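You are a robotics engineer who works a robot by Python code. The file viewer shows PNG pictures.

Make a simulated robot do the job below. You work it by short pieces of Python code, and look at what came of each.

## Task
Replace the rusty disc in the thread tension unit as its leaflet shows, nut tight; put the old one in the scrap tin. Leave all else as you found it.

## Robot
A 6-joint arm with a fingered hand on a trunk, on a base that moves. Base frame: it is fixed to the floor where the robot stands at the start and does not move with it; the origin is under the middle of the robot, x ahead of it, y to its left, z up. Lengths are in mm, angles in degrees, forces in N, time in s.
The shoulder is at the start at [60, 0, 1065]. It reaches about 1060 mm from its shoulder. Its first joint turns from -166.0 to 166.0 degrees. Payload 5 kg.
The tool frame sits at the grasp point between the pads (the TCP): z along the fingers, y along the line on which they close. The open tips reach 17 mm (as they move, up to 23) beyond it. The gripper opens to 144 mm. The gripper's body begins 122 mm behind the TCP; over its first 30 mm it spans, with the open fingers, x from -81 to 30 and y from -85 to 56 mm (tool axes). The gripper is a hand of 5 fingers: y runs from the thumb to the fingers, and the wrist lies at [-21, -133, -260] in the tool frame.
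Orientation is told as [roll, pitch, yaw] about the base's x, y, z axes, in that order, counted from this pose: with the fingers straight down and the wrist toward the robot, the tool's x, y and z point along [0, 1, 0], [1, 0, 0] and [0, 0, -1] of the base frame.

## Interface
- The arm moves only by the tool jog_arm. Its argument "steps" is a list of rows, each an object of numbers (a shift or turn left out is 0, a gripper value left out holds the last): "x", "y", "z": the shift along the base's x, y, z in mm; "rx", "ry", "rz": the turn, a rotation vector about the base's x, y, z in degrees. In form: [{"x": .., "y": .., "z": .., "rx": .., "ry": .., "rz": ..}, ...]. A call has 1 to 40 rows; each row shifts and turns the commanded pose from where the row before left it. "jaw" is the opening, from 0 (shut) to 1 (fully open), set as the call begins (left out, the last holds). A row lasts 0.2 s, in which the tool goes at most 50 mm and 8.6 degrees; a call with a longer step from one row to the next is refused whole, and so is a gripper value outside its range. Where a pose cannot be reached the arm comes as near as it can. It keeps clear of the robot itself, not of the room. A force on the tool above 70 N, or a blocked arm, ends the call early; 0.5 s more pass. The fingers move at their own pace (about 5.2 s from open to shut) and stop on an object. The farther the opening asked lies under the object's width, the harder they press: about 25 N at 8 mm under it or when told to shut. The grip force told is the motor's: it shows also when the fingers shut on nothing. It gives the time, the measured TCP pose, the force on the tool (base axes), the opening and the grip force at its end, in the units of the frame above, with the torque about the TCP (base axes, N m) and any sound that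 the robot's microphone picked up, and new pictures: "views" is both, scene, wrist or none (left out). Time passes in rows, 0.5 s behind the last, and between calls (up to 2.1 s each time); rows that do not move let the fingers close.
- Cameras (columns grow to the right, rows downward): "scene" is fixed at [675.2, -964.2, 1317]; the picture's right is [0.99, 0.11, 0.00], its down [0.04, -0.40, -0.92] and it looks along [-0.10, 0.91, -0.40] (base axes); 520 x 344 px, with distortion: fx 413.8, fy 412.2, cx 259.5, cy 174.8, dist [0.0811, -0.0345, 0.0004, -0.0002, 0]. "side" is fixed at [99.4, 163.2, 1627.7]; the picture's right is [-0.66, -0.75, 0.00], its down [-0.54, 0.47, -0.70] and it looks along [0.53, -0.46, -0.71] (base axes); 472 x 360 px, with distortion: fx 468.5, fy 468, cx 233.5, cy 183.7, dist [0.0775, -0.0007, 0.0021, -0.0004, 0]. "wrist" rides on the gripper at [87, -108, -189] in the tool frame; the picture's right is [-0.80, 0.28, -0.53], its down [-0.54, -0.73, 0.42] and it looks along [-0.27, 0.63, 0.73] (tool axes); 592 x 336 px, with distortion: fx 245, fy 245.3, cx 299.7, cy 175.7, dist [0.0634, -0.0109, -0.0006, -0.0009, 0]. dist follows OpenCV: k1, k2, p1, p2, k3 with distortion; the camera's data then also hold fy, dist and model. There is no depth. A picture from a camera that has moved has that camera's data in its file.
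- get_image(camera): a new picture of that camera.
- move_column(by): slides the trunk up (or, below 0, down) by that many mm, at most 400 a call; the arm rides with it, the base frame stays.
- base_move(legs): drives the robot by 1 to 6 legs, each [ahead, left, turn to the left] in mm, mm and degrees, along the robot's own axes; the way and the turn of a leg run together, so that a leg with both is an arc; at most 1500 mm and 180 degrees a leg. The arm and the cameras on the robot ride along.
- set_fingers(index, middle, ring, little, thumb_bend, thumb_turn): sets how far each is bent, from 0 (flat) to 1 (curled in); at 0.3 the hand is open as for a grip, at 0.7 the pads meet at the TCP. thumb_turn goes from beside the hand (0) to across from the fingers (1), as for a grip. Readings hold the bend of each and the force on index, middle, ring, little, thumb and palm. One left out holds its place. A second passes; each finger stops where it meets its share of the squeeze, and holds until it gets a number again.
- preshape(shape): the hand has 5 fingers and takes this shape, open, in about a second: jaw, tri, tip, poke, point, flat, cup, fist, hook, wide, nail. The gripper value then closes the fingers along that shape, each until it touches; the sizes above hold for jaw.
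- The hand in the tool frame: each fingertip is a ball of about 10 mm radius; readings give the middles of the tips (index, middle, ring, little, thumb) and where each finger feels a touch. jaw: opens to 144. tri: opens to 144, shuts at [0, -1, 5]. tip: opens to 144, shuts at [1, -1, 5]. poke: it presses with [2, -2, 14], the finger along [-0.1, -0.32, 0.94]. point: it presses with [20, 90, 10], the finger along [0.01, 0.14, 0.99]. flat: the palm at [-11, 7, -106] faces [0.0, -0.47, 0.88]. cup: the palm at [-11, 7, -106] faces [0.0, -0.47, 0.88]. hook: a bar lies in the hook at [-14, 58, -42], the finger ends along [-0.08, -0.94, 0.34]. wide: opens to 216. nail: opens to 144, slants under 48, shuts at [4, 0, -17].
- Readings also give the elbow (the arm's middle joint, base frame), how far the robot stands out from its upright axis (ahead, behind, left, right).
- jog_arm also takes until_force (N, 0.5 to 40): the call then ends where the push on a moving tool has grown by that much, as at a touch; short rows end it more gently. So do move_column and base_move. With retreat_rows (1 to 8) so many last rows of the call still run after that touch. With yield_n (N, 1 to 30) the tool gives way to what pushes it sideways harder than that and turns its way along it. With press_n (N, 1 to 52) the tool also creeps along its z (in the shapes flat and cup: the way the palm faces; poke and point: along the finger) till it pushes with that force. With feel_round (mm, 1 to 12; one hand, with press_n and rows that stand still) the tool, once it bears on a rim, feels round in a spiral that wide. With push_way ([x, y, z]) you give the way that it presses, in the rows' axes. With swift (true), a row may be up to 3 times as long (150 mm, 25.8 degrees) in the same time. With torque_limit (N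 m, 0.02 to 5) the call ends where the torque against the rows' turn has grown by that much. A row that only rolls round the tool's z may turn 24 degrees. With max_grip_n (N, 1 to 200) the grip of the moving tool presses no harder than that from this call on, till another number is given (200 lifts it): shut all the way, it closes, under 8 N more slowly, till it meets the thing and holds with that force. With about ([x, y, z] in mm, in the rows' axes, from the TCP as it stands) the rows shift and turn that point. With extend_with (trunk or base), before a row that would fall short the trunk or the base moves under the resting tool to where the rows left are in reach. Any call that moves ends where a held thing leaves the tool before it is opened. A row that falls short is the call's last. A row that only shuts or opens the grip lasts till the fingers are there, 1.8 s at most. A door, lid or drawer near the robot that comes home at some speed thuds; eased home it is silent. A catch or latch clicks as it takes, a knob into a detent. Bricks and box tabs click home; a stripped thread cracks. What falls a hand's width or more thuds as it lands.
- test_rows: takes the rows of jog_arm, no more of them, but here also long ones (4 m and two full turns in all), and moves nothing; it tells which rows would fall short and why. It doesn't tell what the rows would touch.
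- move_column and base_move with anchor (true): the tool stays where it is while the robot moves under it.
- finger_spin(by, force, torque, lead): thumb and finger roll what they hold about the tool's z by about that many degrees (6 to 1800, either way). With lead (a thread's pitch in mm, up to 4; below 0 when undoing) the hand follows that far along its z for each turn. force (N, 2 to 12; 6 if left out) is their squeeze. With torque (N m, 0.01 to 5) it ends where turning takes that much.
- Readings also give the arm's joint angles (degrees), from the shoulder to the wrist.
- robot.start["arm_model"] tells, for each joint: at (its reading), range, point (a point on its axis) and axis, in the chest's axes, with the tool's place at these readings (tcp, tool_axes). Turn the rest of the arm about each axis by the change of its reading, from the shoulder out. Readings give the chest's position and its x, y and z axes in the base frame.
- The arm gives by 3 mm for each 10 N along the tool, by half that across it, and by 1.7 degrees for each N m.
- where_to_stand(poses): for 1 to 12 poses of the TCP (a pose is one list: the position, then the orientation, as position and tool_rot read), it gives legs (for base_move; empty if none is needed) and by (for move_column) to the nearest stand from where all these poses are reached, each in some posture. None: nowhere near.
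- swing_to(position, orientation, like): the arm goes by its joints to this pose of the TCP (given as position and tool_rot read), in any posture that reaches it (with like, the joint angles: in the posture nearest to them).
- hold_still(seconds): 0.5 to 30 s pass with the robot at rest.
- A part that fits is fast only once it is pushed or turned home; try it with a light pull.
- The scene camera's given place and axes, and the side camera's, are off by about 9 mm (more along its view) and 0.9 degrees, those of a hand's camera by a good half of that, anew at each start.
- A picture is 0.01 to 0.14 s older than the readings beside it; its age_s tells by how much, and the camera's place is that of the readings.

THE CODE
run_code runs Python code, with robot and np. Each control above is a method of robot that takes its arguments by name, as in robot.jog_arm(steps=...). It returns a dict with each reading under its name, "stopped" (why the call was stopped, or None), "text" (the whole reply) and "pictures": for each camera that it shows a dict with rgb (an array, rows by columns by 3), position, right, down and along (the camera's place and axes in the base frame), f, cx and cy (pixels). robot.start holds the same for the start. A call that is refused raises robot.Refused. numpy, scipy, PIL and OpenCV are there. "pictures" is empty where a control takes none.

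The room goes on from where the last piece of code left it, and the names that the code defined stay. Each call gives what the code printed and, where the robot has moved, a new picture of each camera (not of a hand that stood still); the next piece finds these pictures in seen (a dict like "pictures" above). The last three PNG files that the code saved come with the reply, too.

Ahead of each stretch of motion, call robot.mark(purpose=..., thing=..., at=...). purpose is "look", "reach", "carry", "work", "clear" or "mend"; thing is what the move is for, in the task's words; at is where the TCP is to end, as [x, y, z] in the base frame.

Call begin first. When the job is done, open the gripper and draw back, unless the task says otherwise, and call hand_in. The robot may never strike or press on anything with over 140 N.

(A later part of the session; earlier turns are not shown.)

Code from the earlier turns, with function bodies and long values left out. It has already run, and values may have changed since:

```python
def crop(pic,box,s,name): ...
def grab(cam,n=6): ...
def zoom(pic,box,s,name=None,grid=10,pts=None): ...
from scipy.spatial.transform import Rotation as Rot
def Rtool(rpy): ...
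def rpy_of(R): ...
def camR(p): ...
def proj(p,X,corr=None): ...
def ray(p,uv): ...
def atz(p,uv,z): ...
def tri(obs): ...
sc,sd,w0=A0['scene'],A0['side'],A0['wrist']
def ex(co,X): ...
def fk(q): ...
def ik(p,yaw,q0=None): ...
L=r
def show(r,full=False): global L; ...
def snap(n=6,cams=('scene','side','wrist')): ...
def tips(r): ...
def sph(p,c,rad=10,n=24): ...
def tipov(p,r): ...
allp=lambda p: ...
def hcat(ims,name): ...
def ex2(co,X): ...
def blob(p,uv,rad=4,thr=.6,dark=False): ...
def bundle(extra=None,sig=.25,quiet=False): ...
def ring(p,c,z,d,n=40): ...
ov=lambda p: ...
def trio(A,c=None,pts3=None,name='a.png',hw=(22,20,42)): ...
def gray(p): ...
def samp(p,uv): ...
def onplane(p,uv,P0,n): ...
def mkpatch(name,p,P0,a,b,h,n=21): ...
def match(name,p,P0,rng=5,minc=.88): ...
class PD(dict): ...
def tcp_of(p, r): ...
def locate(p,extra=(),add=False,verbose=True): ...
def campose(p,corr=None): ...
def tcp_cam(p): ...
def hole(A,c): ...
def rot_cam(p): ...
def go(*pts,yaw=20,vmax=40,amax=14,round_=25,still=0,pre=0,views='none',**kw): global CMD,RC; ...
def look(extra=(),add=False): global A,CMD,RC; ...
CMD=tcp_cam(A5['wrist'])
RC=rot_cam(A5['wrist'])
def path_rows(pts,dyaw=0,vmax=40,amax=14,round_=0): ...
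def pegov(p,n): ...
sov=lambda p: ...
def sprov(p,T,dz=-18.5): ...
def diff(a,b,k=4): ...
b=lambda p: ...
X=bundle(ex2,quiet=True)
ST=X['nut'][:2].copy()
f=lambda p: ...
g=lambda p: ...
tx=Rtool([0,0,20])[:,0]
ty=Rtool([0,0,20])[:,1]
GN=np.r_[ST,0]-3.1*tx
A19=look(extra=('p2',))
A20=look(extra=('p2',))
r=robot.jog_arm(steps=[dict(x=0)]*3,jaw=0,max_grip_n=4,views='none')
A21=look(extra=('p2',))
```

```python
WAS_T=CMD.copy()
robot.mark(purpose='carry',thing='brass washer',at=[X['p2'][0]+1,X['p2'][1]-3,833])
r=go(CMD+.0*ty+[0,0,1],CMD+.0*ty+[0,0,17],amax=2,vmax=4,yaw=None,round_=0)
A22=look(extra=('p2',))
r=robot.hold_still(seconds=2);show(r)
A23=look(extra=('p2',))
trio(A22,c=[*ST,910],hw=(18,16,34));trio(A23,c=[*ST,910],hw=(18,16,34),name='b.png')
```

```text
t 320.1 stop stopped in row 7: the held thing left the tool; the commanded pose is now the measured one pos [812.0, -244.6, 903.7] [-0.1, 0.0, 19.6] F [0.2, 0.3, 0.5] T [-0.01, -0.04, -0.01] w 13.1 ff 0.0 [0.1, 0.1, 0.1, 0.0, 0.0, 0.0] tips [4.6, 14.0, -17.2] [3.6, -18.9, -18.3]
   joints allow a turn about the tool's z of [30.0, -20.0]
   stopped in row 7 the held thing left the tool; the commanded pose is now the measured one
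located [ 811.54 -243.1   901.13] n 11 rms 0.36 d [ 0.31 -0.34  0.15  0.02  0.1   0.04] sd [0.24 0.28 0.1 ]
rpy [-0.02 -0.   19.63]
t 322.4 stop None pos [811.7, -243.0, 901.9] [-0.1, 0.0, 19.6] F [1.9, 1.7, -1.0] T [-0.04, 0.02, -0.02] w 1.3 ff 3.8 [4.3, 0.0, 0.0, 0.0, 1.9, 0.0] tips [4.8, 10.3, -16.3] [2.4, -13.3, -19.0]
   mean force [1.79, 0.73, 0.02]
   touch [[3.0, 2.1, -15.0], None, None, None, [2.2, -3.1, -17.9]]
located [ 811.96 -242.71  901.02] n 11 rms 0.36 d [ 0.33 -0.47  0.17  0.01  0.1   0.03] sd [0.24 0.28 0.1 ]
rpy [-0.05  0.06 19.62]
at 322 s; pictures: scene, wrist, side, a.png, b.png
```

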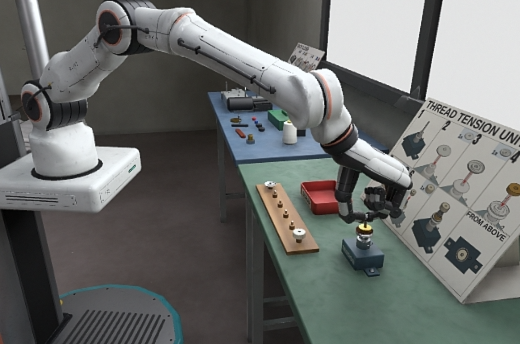

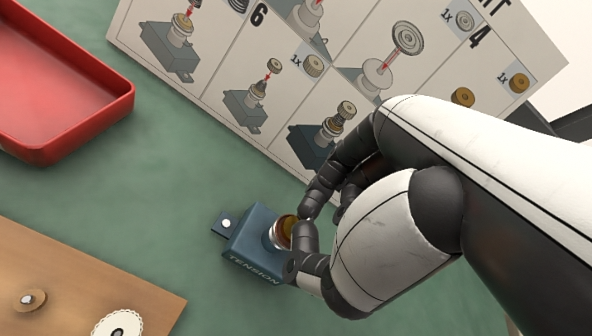

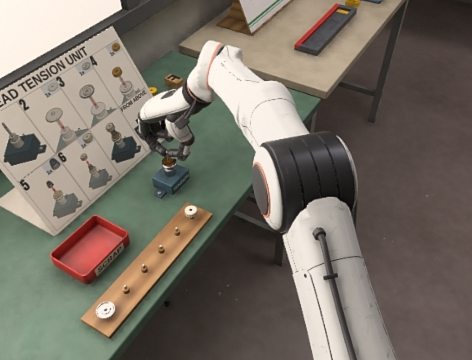

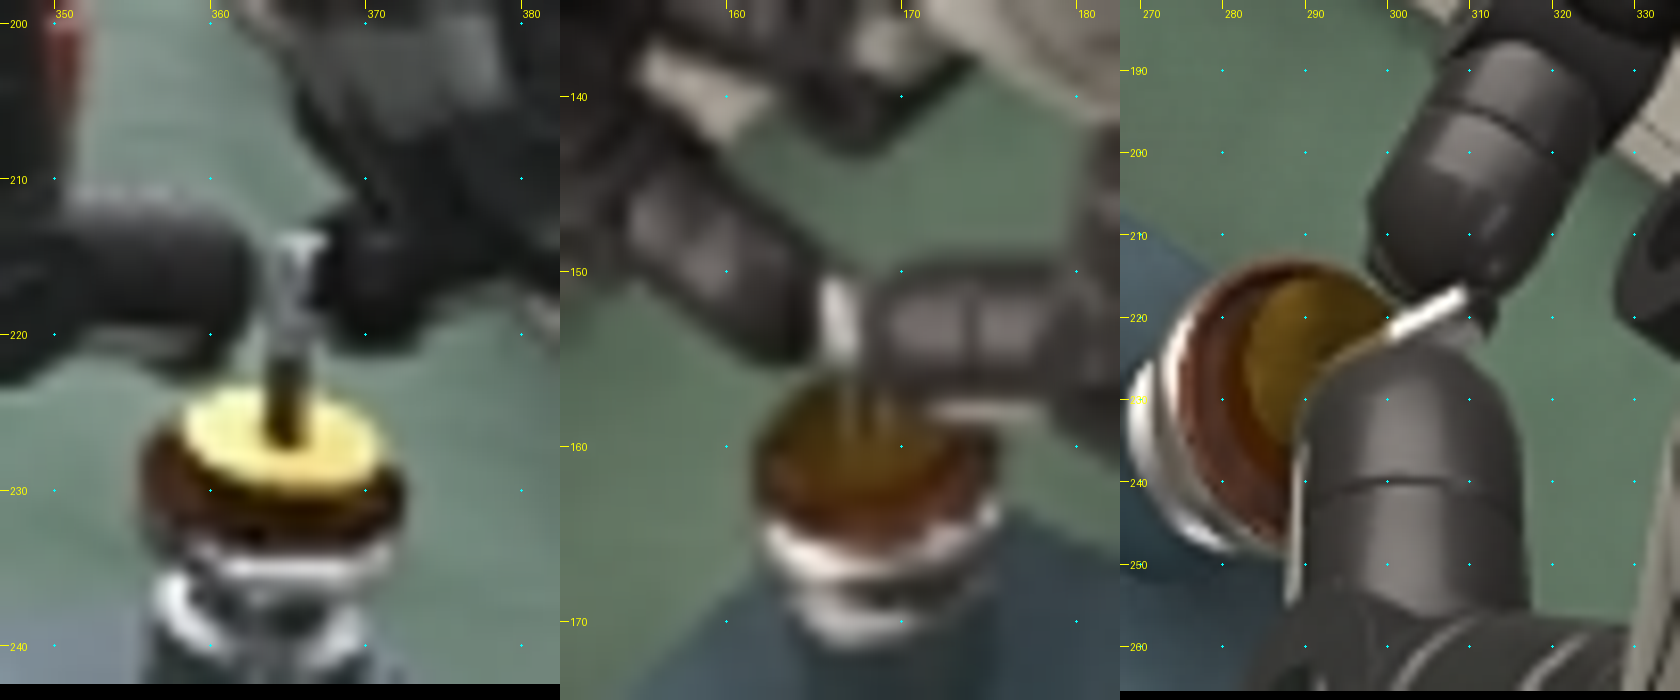

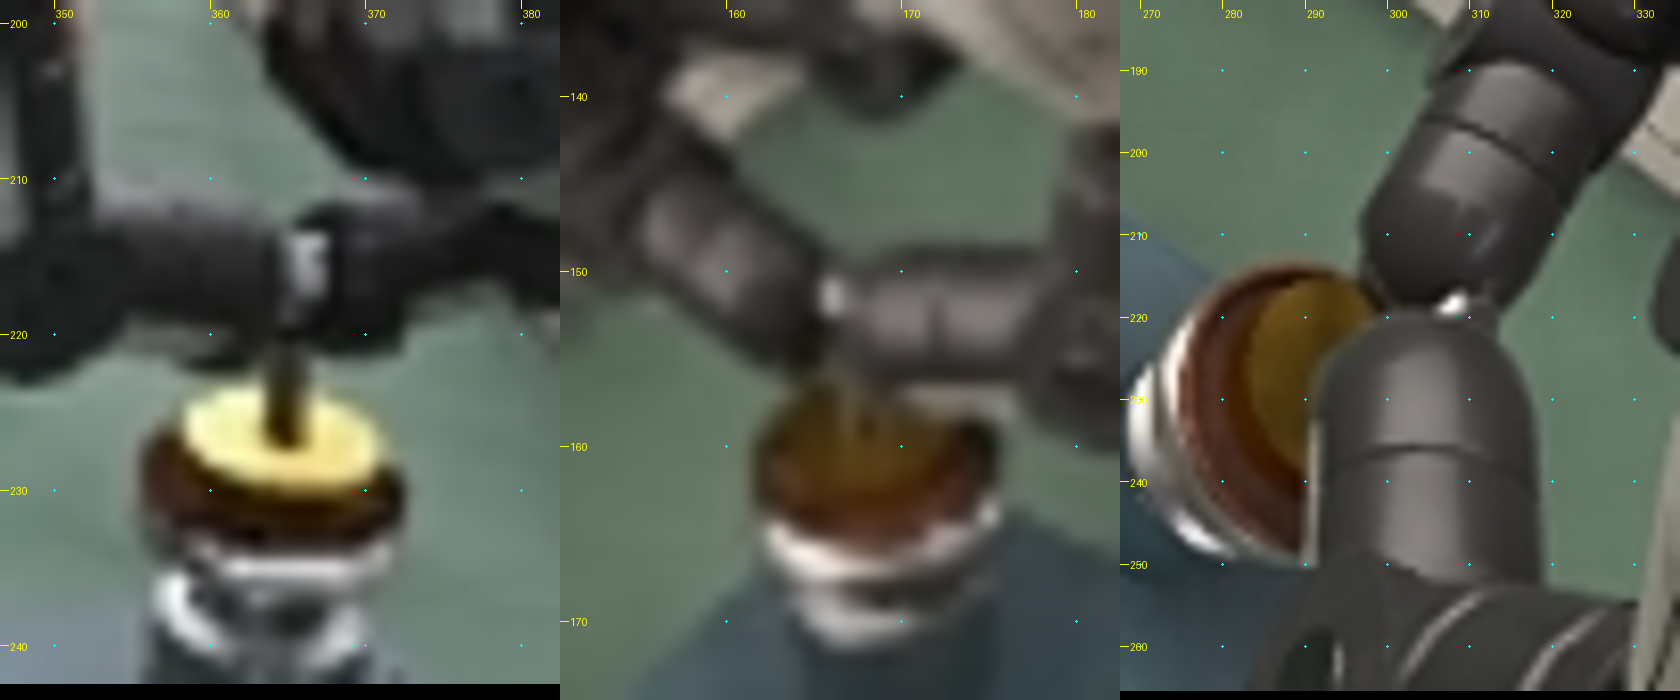

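```python
GW=np.r_[ST,887.2]-3.1*tx+2.0*ty
robot.mark(purpose='mend',thing='brass washer',at=list(GW))
r=robot.jog_arm(steps=[dict(x=0)],jaw=26/144,views='none');show(r)
r=go(GW,amax=3,vmax=5,yaw=None)
r=robot.jog_arm(steps=[dict(x=0)]*3,jaw=0,max_grip_n=7,views='none');show(r)
A24=look(extra=('p2',))
trio(A24,c=[*ST,900],hw=(18,16,34))
```

```text
t 324.1 stop None pos [811.4, -243.3, 902.1] [-0.1, 0.0, 19.6] F [0.2, 0.5, -0.4] T [0.03, 0.01, -0.03] w 26.7 ff 0.0 [0.0, 0.1, 0.0, 0.1, 0.0, 0.0] tips [2.9, 24.1, -16.6] [2.5, -23.2, -18.8]
   mean force [0.73, 0.32, -0.03]
   joints allow a turn about the tool's z of [30.0, -20.0]
t 325.4 stop None pos [812.4, -243.7, 887.7] [0.0, 0.0, 19.6] F [-0.4, 0.5, -0.5] T [-0.03, 0.01, -0.01] w 26.7 ff 0.0 [0.2, 0.1, 0.0, 0.0, 0.0, 0.0] tips [2.9, 24.1, -16.6] [2.5, -23.2, -18.8]
   joints allow a turn about the tool's z of [30.0, -20.0]
t 327.7 stop None pos [812.5, -244.0, 887.5] [-0.1, -0.1, 19.6] F [3.0, 1.3, -0.1] T [0.03, -0.01, 0.01] w 10.5 ff 6.8 [6.0, 0.1, 0.0, 0.1, 3.9, 0.1] tips [3.8, 16.7, -16.4] [3.7, -14.1, -19.0]
   mean force [1.11, 0.24, 0.34]
   touch [[2.4, 8.7, -7.5], None, None, None, [2.2, -5.9, -18.0]]
   joints allow a turn about the tool's z of [30.0, -20.0]
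located [ 813.04 -242.96  887.74] n 10 rms 0.48 d [-0.27 -0.22 -0.52 -0.03  0.02  0.07] sd [0.24 0.28 0.1 ]
rpy [-0.07 -0.06 19.63]
at 328 s; pictures: scene, wrist, side, a.png
```

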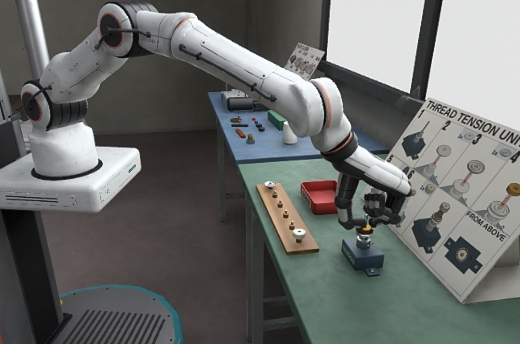

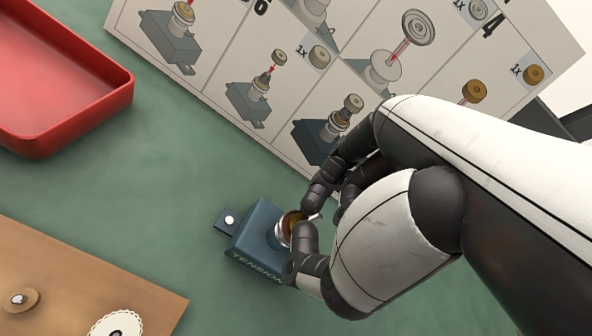

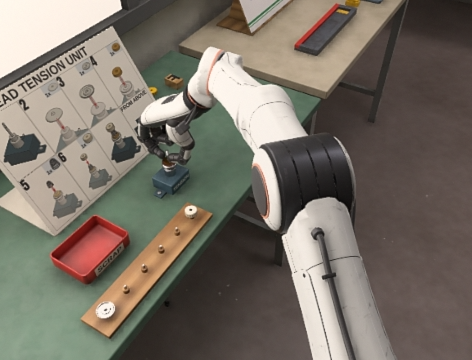

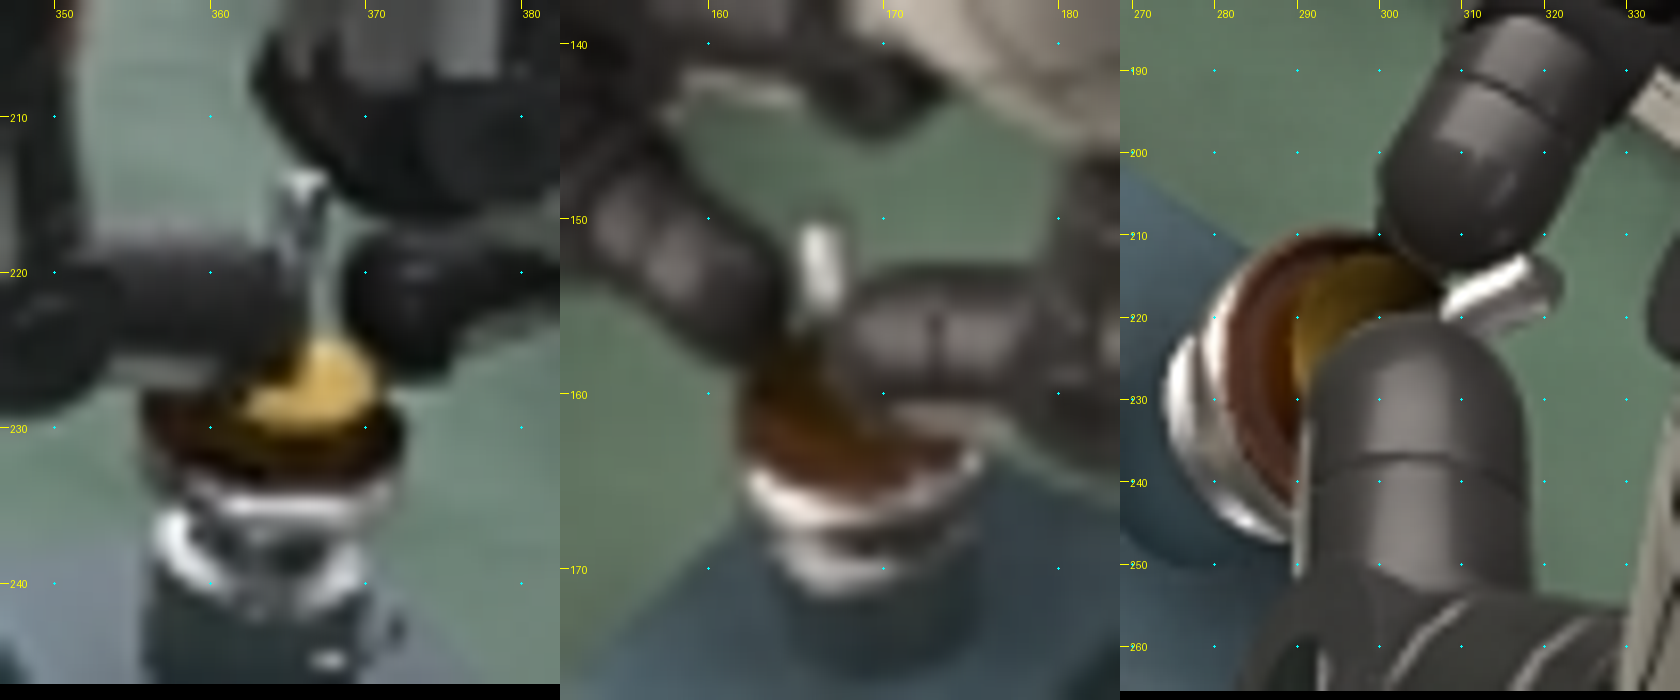

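```python
def go(*pts,yaw=20,R=None,vmax=40,amax=14,round_=25,still=0,pre=0,views='none',**kw):
    global CMD,RC
    Rt=R if R is not None else (Rtool([0,0,yaw]) if yaw is not None else RC)
    rv=np.degrees(Rot.from_matrix(Rt@RC.T).as_rotvec());a=np.linalg.norm(rv)+1e-9
    rows=path_rows([CMD]+list(pts),a,vmax,amax,round_)
    for q in rows:
        q['rx'],q['ry'],q['rz']=[float(v) for v in rv*q['rz']/a]
    r=robot.jog_arm(steps=[dict(x=0)]*pre+rows+[dict(x=0)]*still,views=views,**kw); CMD=np.array(pts[-1],float);RC=Rt; show(r); return r
RW=Rot.from_rotvec(np.radians(-2.5)*tx).as_matrix()@Rtool([0,0,20])
GW=np.r_[ST,885.2]-3.0*tx+1.5*ty
r=robot.jog_arm(steps=[dict(x=0)],jaw=24/144,views='none');show(r)
r=go(GW,amax=3,vmax=5,R=RW)
r=robot.jog_arm(steps=[dict(x=0)]*3,jaw=0,max_grip_n=7,views='none');show(r)
A25=look(extra=('p2',))
trio(A25,c=[*ST,900],hw=(18,16,34))
```

```text
t 329.2 stop None pos [811.9, -244.2, 887.2] [-0.1, 0.0, 19.6] F [0.5, 0.7, 0.7] T [-0.01, -0.04, 0.03] w 24.6 ff 0.0 [0.0, 0.0, 0.1, 0.0, 0.0, 0.0] tips [2.6, 23.3, -15.9] [3.2, -24.2, -18.5]
   mean force [0.59, 0.48, 0.32]
   joints allow a turn about the tool's z of [30.0, -20.0]
t 330.3 stop None pos [812.2, -244.2, 885.7] [-0.1, -2.3, 20.3] F [1.0, -0.6, 0.7] T [0.03, -0.01, -0.03] w 24.7 ff 0.1 [0.1, 0.1, 0.0, 0.0, 0.1, 0.0] tips [2.6, 23.3, -15.9] [3.2, -24.2, -18.5]
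   joints allow a turn about the tool's z of [30.0, -30.0]
t 331.8 stop None pos [812.7, -243.9, 886.0] [0.0, -2.4, 20.2] F [2.0, -1.7, 1.5] T [-0.01, 0.03, 0.02] w 15.8 ff 7.0 [5.9, 0.0, 0.0, 0.0, 4.5, 0.0] tips [4.0, 18.1, -15.3] [3.1, -20.3, -18.2]
   mean force [0.87, -0.46, 0.52]
   touch [[0.9, 11.1, -6.8], None, None, None, [5.2, -11.9, -7.9]]
   joints allow a turn about the tool's z of [30.0, -30.0]
located [ 812.49 -243.35  885.51] n 10 rms 0.76 d [ 0.3  -0.29 -0.76 -0.07  0.02 -0.  ] sd [0.26 0.29 0.11]
rpy [-0.06 -2.46 20.17]
at 332 s; pictures: scene, wrist, side, a.png
```

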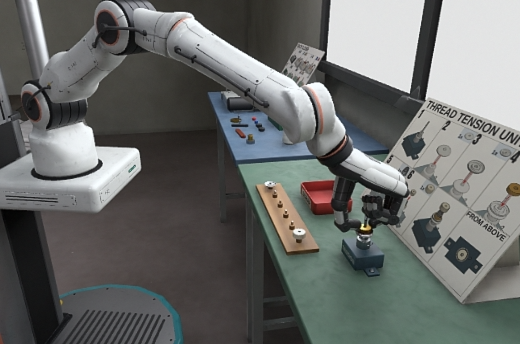

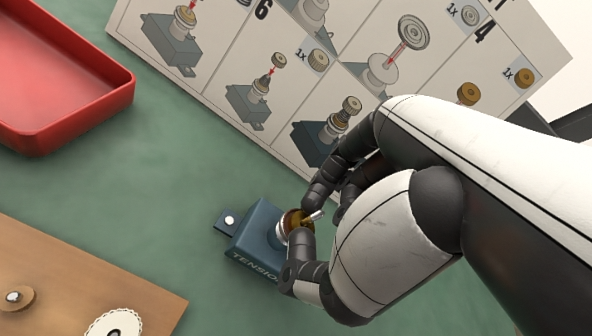

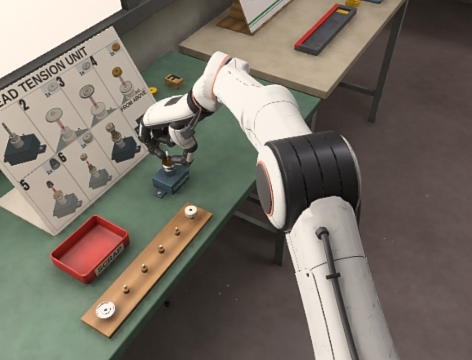

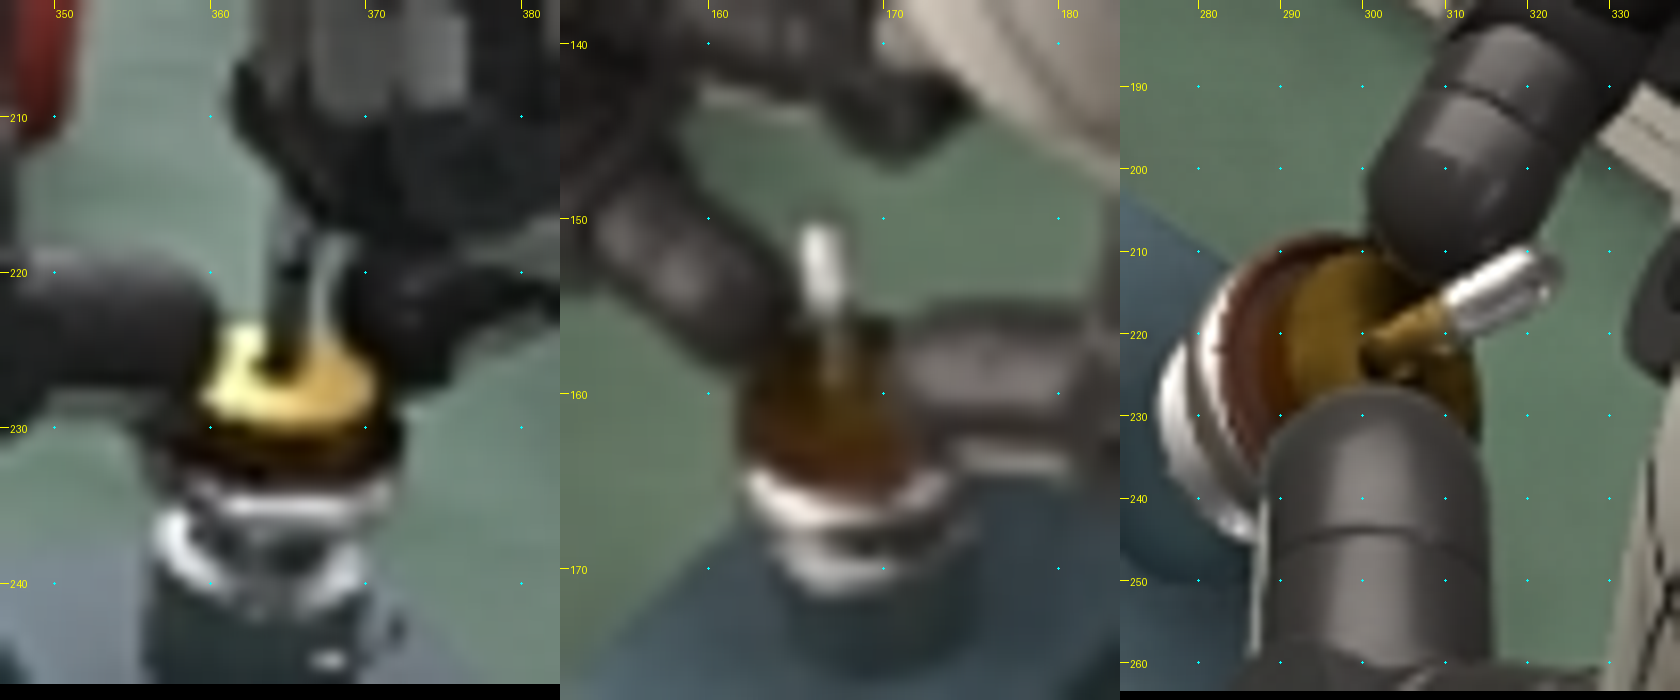

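```python
WAS_T=CMD.copy();WAS_R=RC.copy()
robot.mark(purpose='carry',thing='brass washer',at=[X['p2'][0]+2,X['p2'][1]-3,833])
r=go(CMD+.4*ty+[0,0,.3],CMD+.4*ty+[0,0,14],amax=1.5,vmax=4,yaw=None,round_=0)
A26=look(extra=('p2',))
trio(A26,c=[*ST,910],hw=(18,16,34))
```

```text
t 333.5 stop None pos [813.0, -243.0, 899.2] [0.0, -2.4, 20.2] F [2.3, 0.4, 0.4] T [0.01, 0.01, 0.01] w 14.9 ff 2.7 [2.1, 0.1, 0.0, 0.0, 1.1, 0.0] tips [4.0, 17.5, -15.0] [3.1, -20.3, -18.2]
   touch [[1.6, 9.0, -7.3], None, None, None, [5.2, -13.2, -7.1]]
   joints allow a turn about the tool's z of [30.0, -20.0]
located [ 812.99 -243.17  898.93] n 13 rms 0.33 d [ 0.12  0.06  0.02 -0.07  0.02  0.02] sd [0.23 0.27 0.1 ]
rpy [-0.05 -2.43 20.15]
at 333 s; pictures: scene, wrist, side, a.png
```

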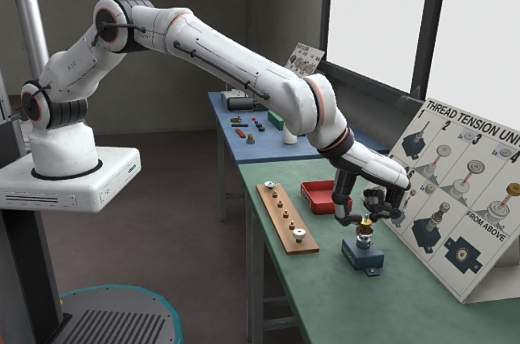

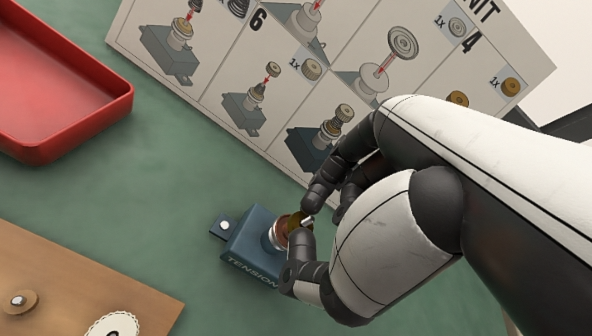

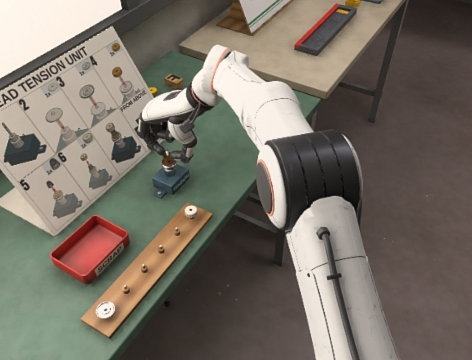

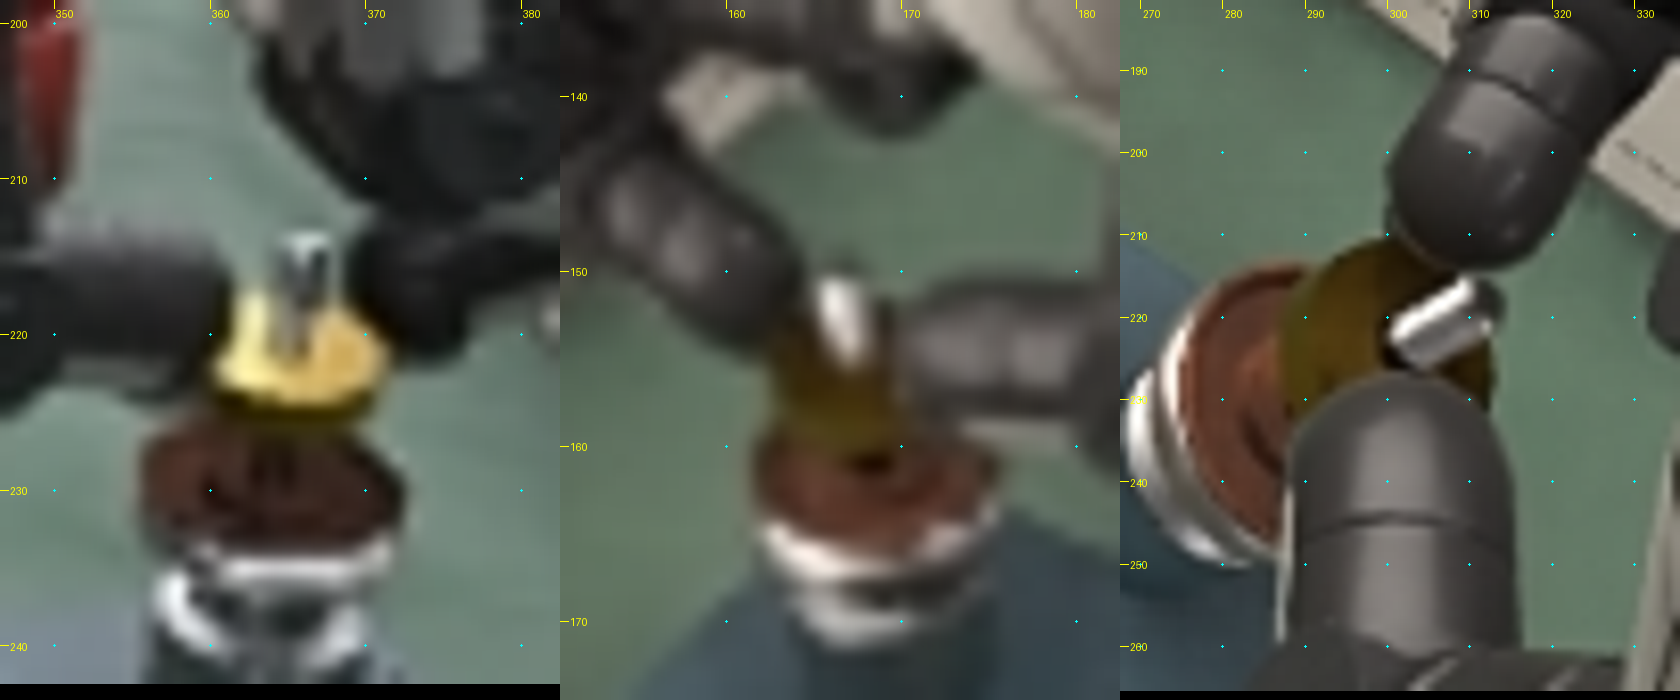

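```python
r=robot.hold_still(seconds=1.5);show(r)
A27=look(extra=('p2',))
ims=[];ims2=[]
for A_ in(A25,A26,A27):
    dz=A_['T'][2]-A25['T'][2]
    f=lambda p:np.vstack([ring(p,ST,897.6+dz,24),ring(p,ST,892.2+dz,24)])
    ims.append(zoom(b(A_['wrist']),(280,200,326,246),12,pts=f(A_['wrist'])))
    ims2.append(zoom(b(A_['scene']),(351,210,379,238),20,pts=f(sc)))
hcat(ims,'a.png');hcat(ims2,'b.png')
```

```text
t 335.0 stop None pos [812.9, -243.1, 899.3] [0.0, -2.4, 20.2] F [1.4, -0.2, -0.4] T [-0.01, -0.02, 0.0] w 14.5 ff 2.8 [3.2, 0.0, 0.0, 0.0, 2.3, 0.1] tips [5.7, 16.9, -15.0] [3.1, -20.3, -18.2]
   mean force [0.95, -0.23, -0.08]
   touch [[1.3, 11.0, -6.2], None, None, None, [6.3, -12.8, -6.6]]
located [ 812.92 -243.34  898.99] n 13 rms 0.35 d [ 0.04  0.19  0.06 -0.06  0.04  0.02] sd [0.22 0.26 0.1 ]
rpy [-0.07 -2.46 20.15]
at 335 s; pictures: scene, wrist, side, a.png, b.png
```

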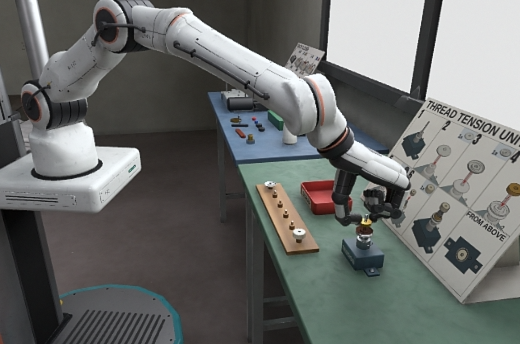

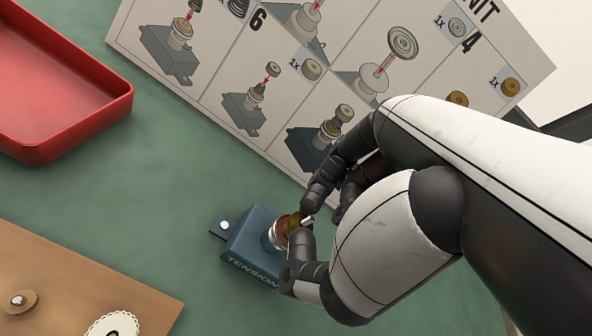

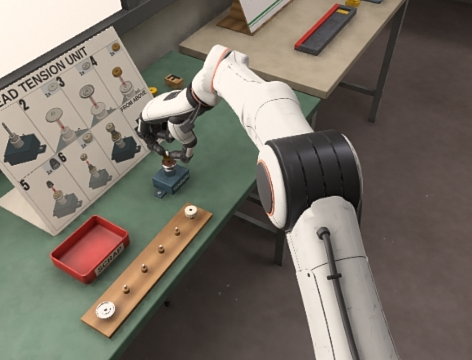

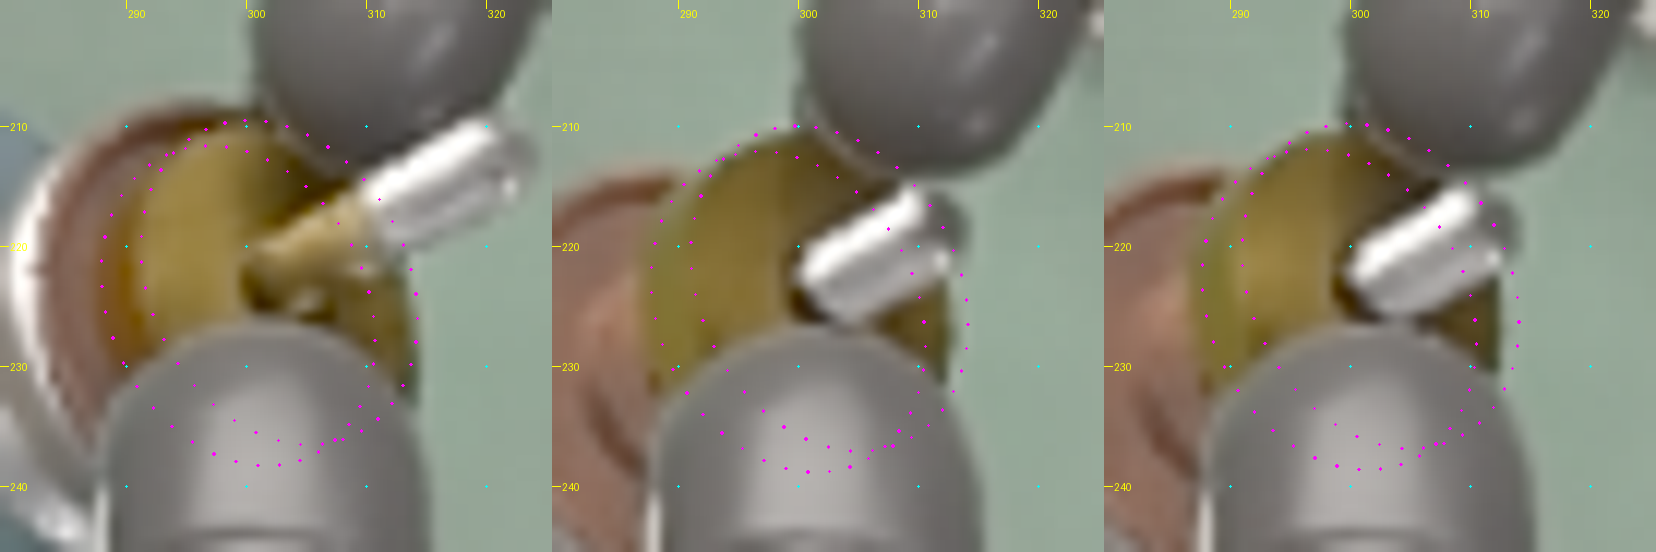

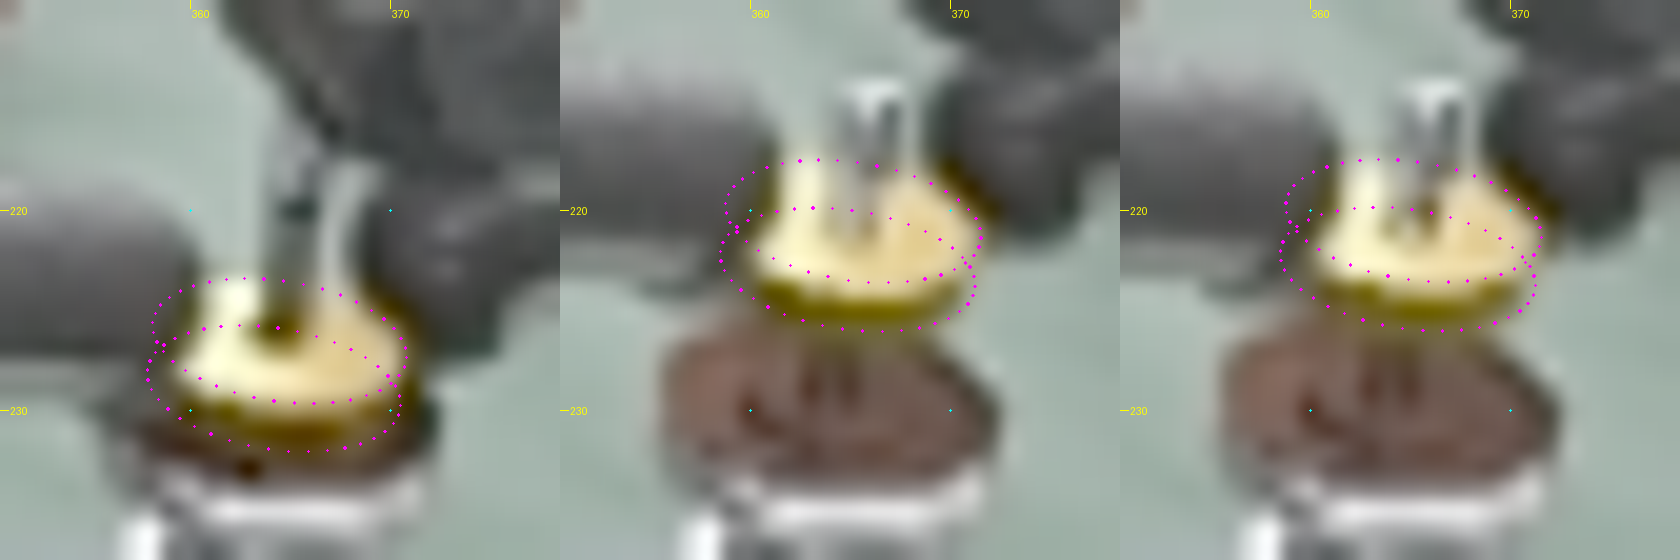

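```python
r=robot.jog_arm(steps=[dict(x=.9*ty[0],y=.9*ty[1]),dict(z=.5),dict(z=2),dict(z=3),dict(z=3),dict(z=3),dict(z=2.5)],views='none');show(r)
A28=look(extra=('p2',))
def wview(As,name1='a.png',name2='b.png',c=None):
    ims=[];ims2=[]
    for A_ in As:
        d=A_['T']-A27['T'];c0=np.r_[ST,909.8]+d
        f=lambda p:np.vstack([ring(p,c0,c0[2],24),ring(p,c0,c0[2]-5.2,24),ring(p,c0,c0[2],6.5,14)])
        ims.append(zoom(b(A_['wrist']),(280,200,326,246),12,pts=f(A_['wrist'])))
        u,v=proj(sc,c0)[0].astype(int)
        ims2.append(zoom(b(A_['scene']),(u-14,v-12,u+14,v+16),20,pts=f(sc)))
    hcat(ims,name1);hcat(ims2,name2)
wview([A27,A28])
```

```text
t 336.8 stop None pos [813.6, -244.1, 913.5] [-0.1, -2.4, 20.3] F [-0.3, 0.6, -0.6] T [0.01, 0.03, 0.01] w 14.2 ff 2.8 [2.6, 0.0, 0.1, 0.0, 2.6, 0.0] tips [5.7, 16.9, -15.0] [3.1, -20.3, -18.2]
   touch [[0.0, 10.3, -7.1], None, None, None, [2.4, -13.3, -6.8]]
   joints allow a turn about the tool's z of [30.0, -20.0]
located [ 813.36 -243.19  913.11] n 13 rms 0.47 d [ 0.56  0.98  1.38 -0.07 -0.    0.05] sd [0.25 0.3  0.1 ]
rpy [-0.09 -2.45 20.14]
at 337 s; pictures: scene, wrist, side, a.png, b.png
```

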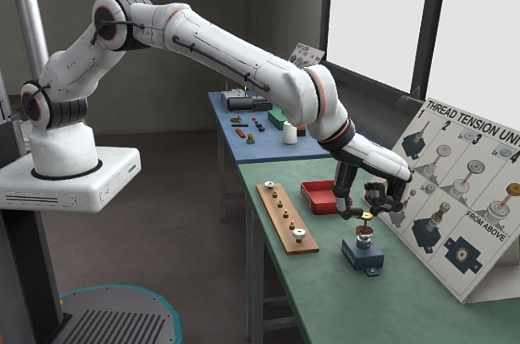

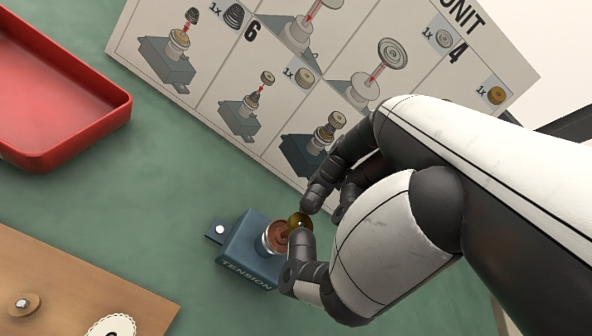

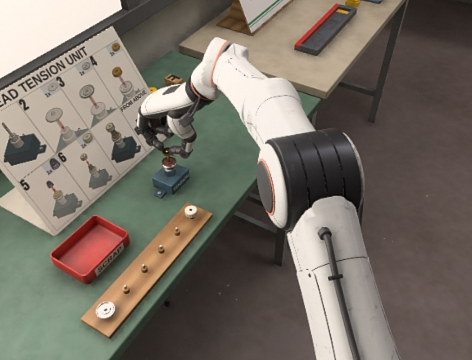

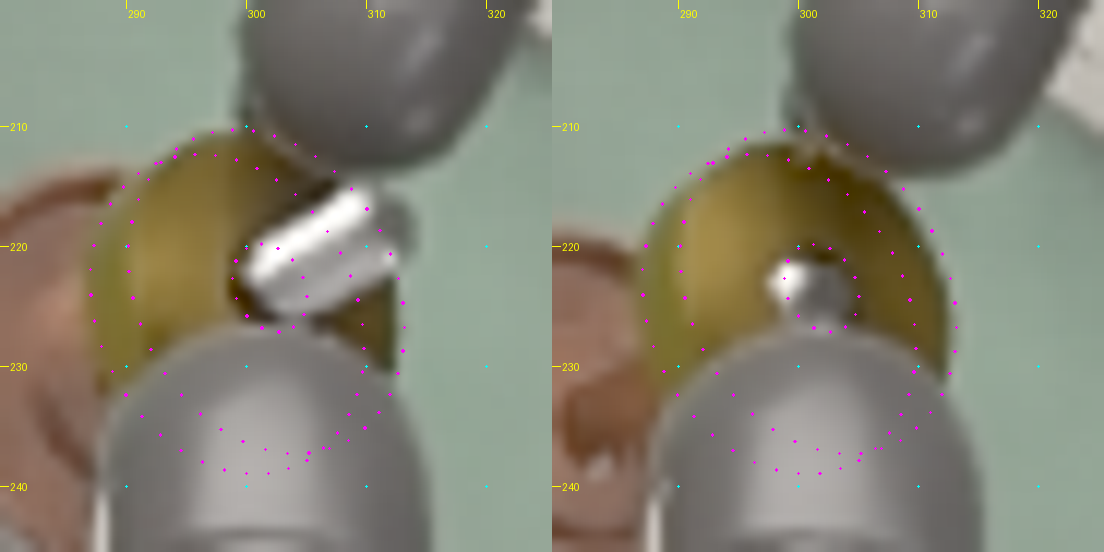

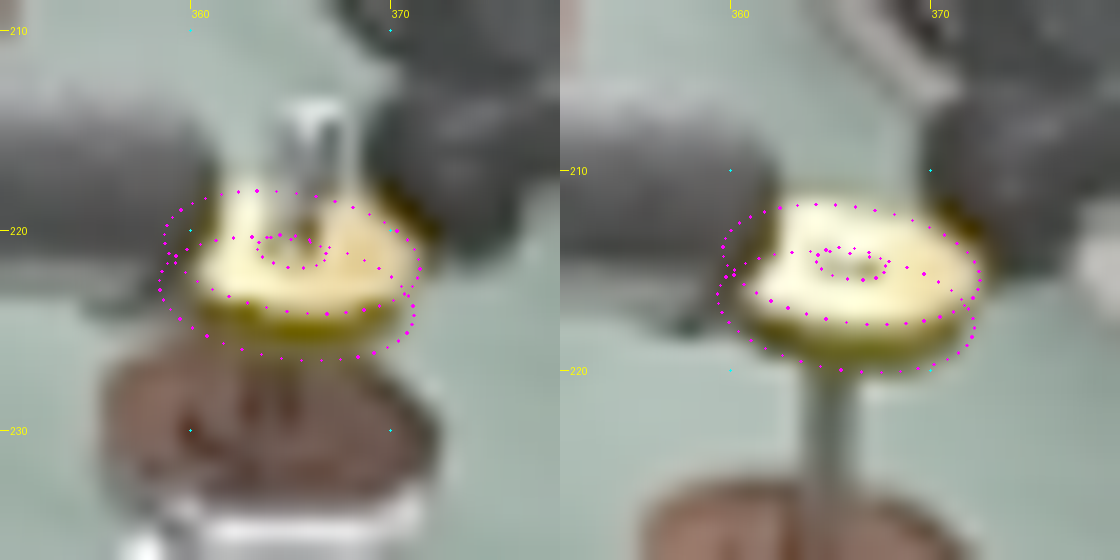

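```python
offW=np.r_[ST-CMD[:2],10.4]
tg=np.r_[X['p2'][:2]-offW[:2],849]
r=go(CMD+[0,0,20],[CMD[0]-55,CMD[1]+33,932],[tg[0],tg[1],885],tg,yaw=None,round_=[9,25,25],amax=2.5,vmax=18)
A29=look(extra=('p3','p4','p5'))
wview([A28,A29])
trio(A29,c=CMD+[0,0,3],hw=(14,13,28),pts3=lambda p:pegov(p,'p2'),name='c.png')
```

```text
t 341.2 stop None pos [670.8, -157.7, 849.2] [-0.1, -2.5, 20.2] F [-0.2, 0.4, 0.0] T [-0.01, -0.01, -0.02] w 13.9 ff 6.9 [6.4, 0.0, 0.1, 0.0, 6.5, 0.2] tips [4.7, 17.6, -14.5] [3.3, -20.2, -18.2]
   touch [[-0.6, 10.4, -7.4], None, None, None, [-2.1, -12.1, -6.6]]
   joints allow a turn about the tool's z of [30.0, -80.0]
located [ 670.1  -155.57  849.65] n 11 rms 0.19 d [ 0.18 -0.24  0.09  0.06 -0.03 -0.03] sd [0.29 0.25 0.26]
rpy [-0.09 -2.41 20.16]
at 341 s; pictures: scene, wrist, side, a.png, b.png, c.png
```

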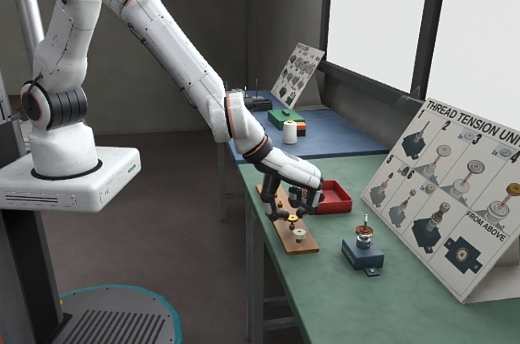

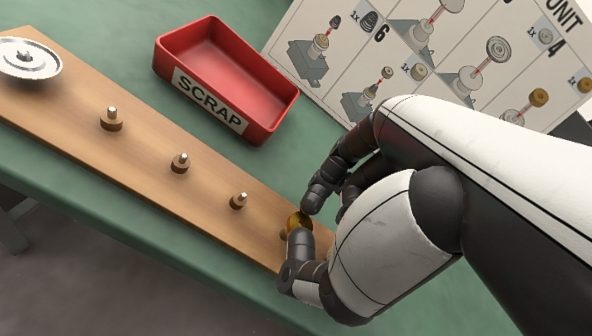

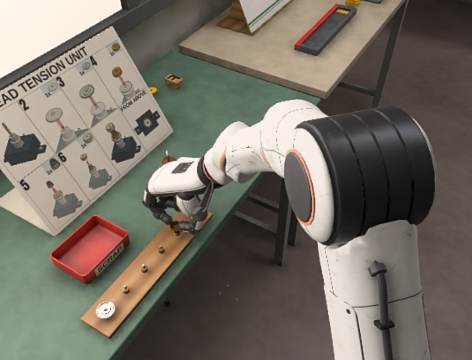

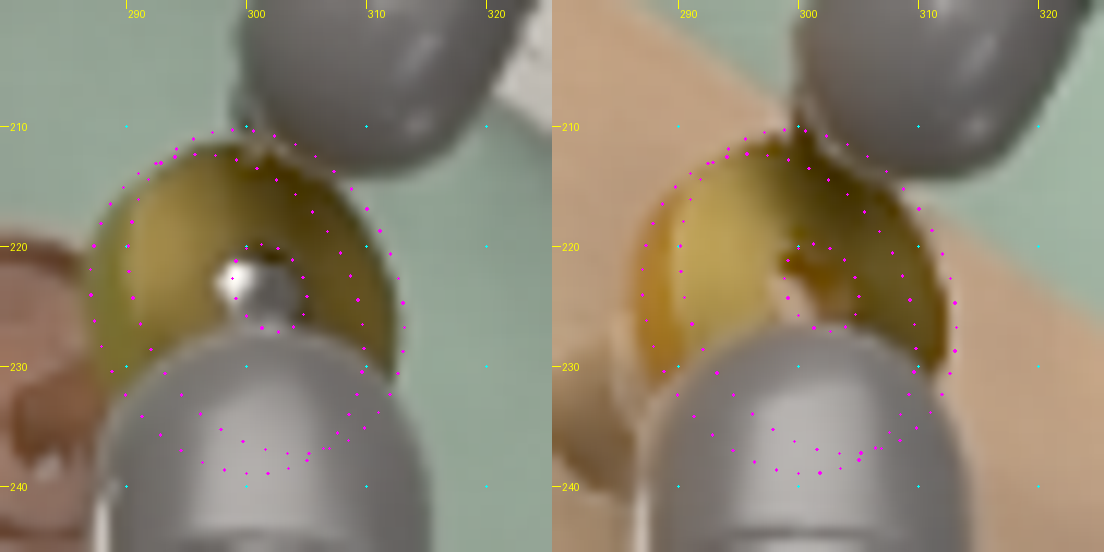

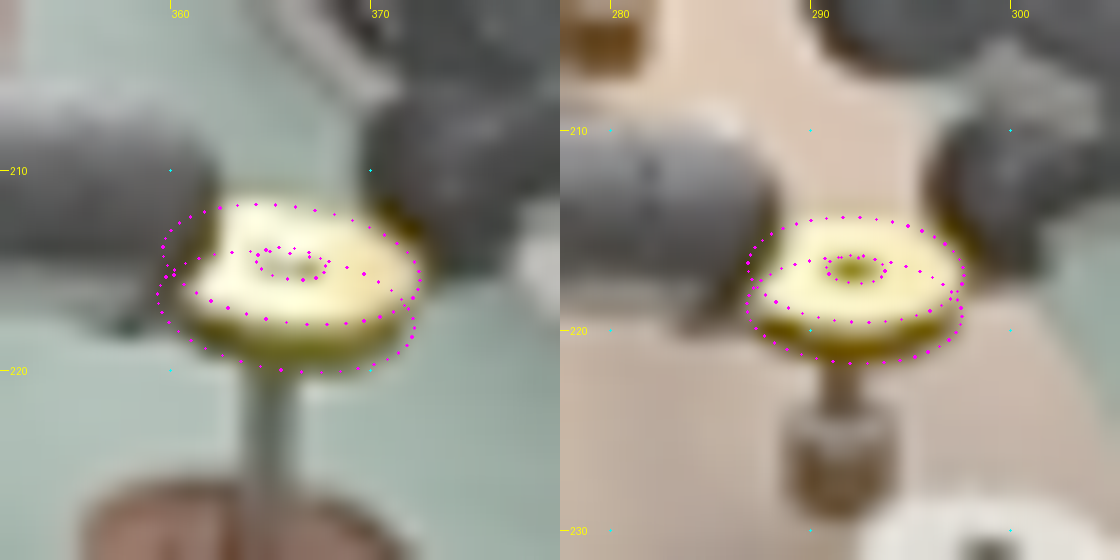

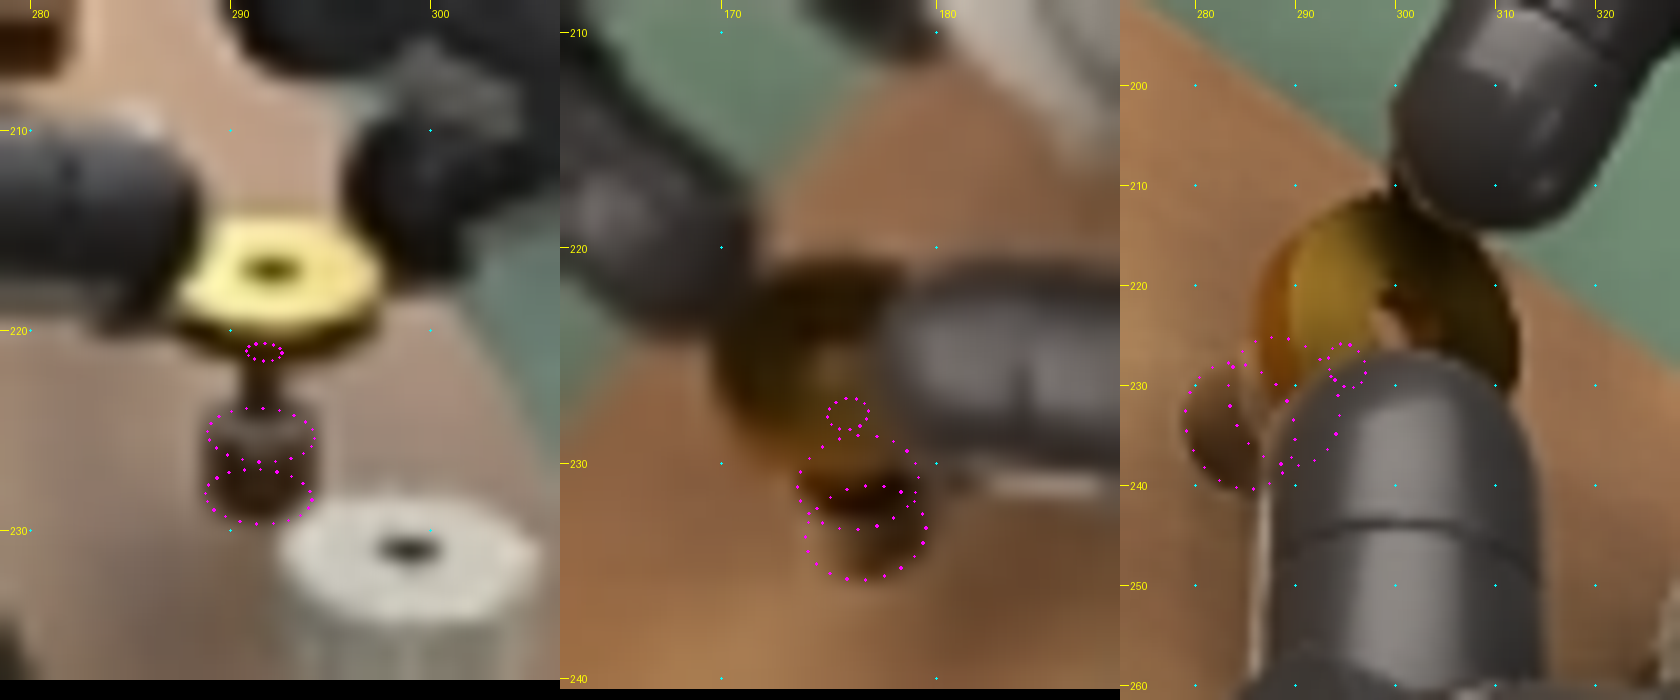

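```python
r=go(CMD+[-.45,-.4,-2.5],CMD+[-.45,-.4,-15],yaw=None,vmax=2.5,amax=2,until_force=2,round_=0)
A30=look(extra=('p3','p4','p5'))
wview([A29,A30])
if r['stopped'] is None:
    WP_T=CMD.copy();WP_R=RC.copy()
    robot.mark(purpose='clear',thing='brass washer',at=list(CMD))
    r=robot.jog_arm(steps=[dict(x=0)],jaw=36/144,views='none');show(r)
    A31=look(extra=('p3','p4','p5'))
    trio(A31,c=CMD+[0,0,8],hw=(18,16,34),name='c.png')
```

```text
t 343.5 stop stopped in row 8: the force on the tool changed by as much as was asked; the commanded pose now lies on the row's line, as far along as the tool got pos [668.1, -156.3, 836.4] [-0.1, -2.5, 20.2] F [0.3, -0.7, 0.6] T [-0.03, -0.01, 0.03] w 13.7 ff 3.3 [3.4, 0.0, 0.0, 0.1, 3.5, 0.1] tips [4.7, 17.6, -14.5] [3.4, -20.5, -18.1]
   touch [[0.4, 9.2, -6.7], None, None, None, [-1.0, -11.6, -6.9]]
   joints allow a turn about the tool's z of [30.0, -80.0]
   stopped in row 8 the force on the tool changed by as much as was asked; the commanded pose now lies on the row's line, as far along as the tool got
located [ 669.51 -156.12  836.74] n 11 rms 0.36 d [ 0.35 -0.5  -0.16  0.05  0.06  0.03] sd [0.27 0.24 0.26]
rpy [-0.09 -2.4  20.15]
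at 344 s; pictures: scene, wrist, side, a.png, b.png
```

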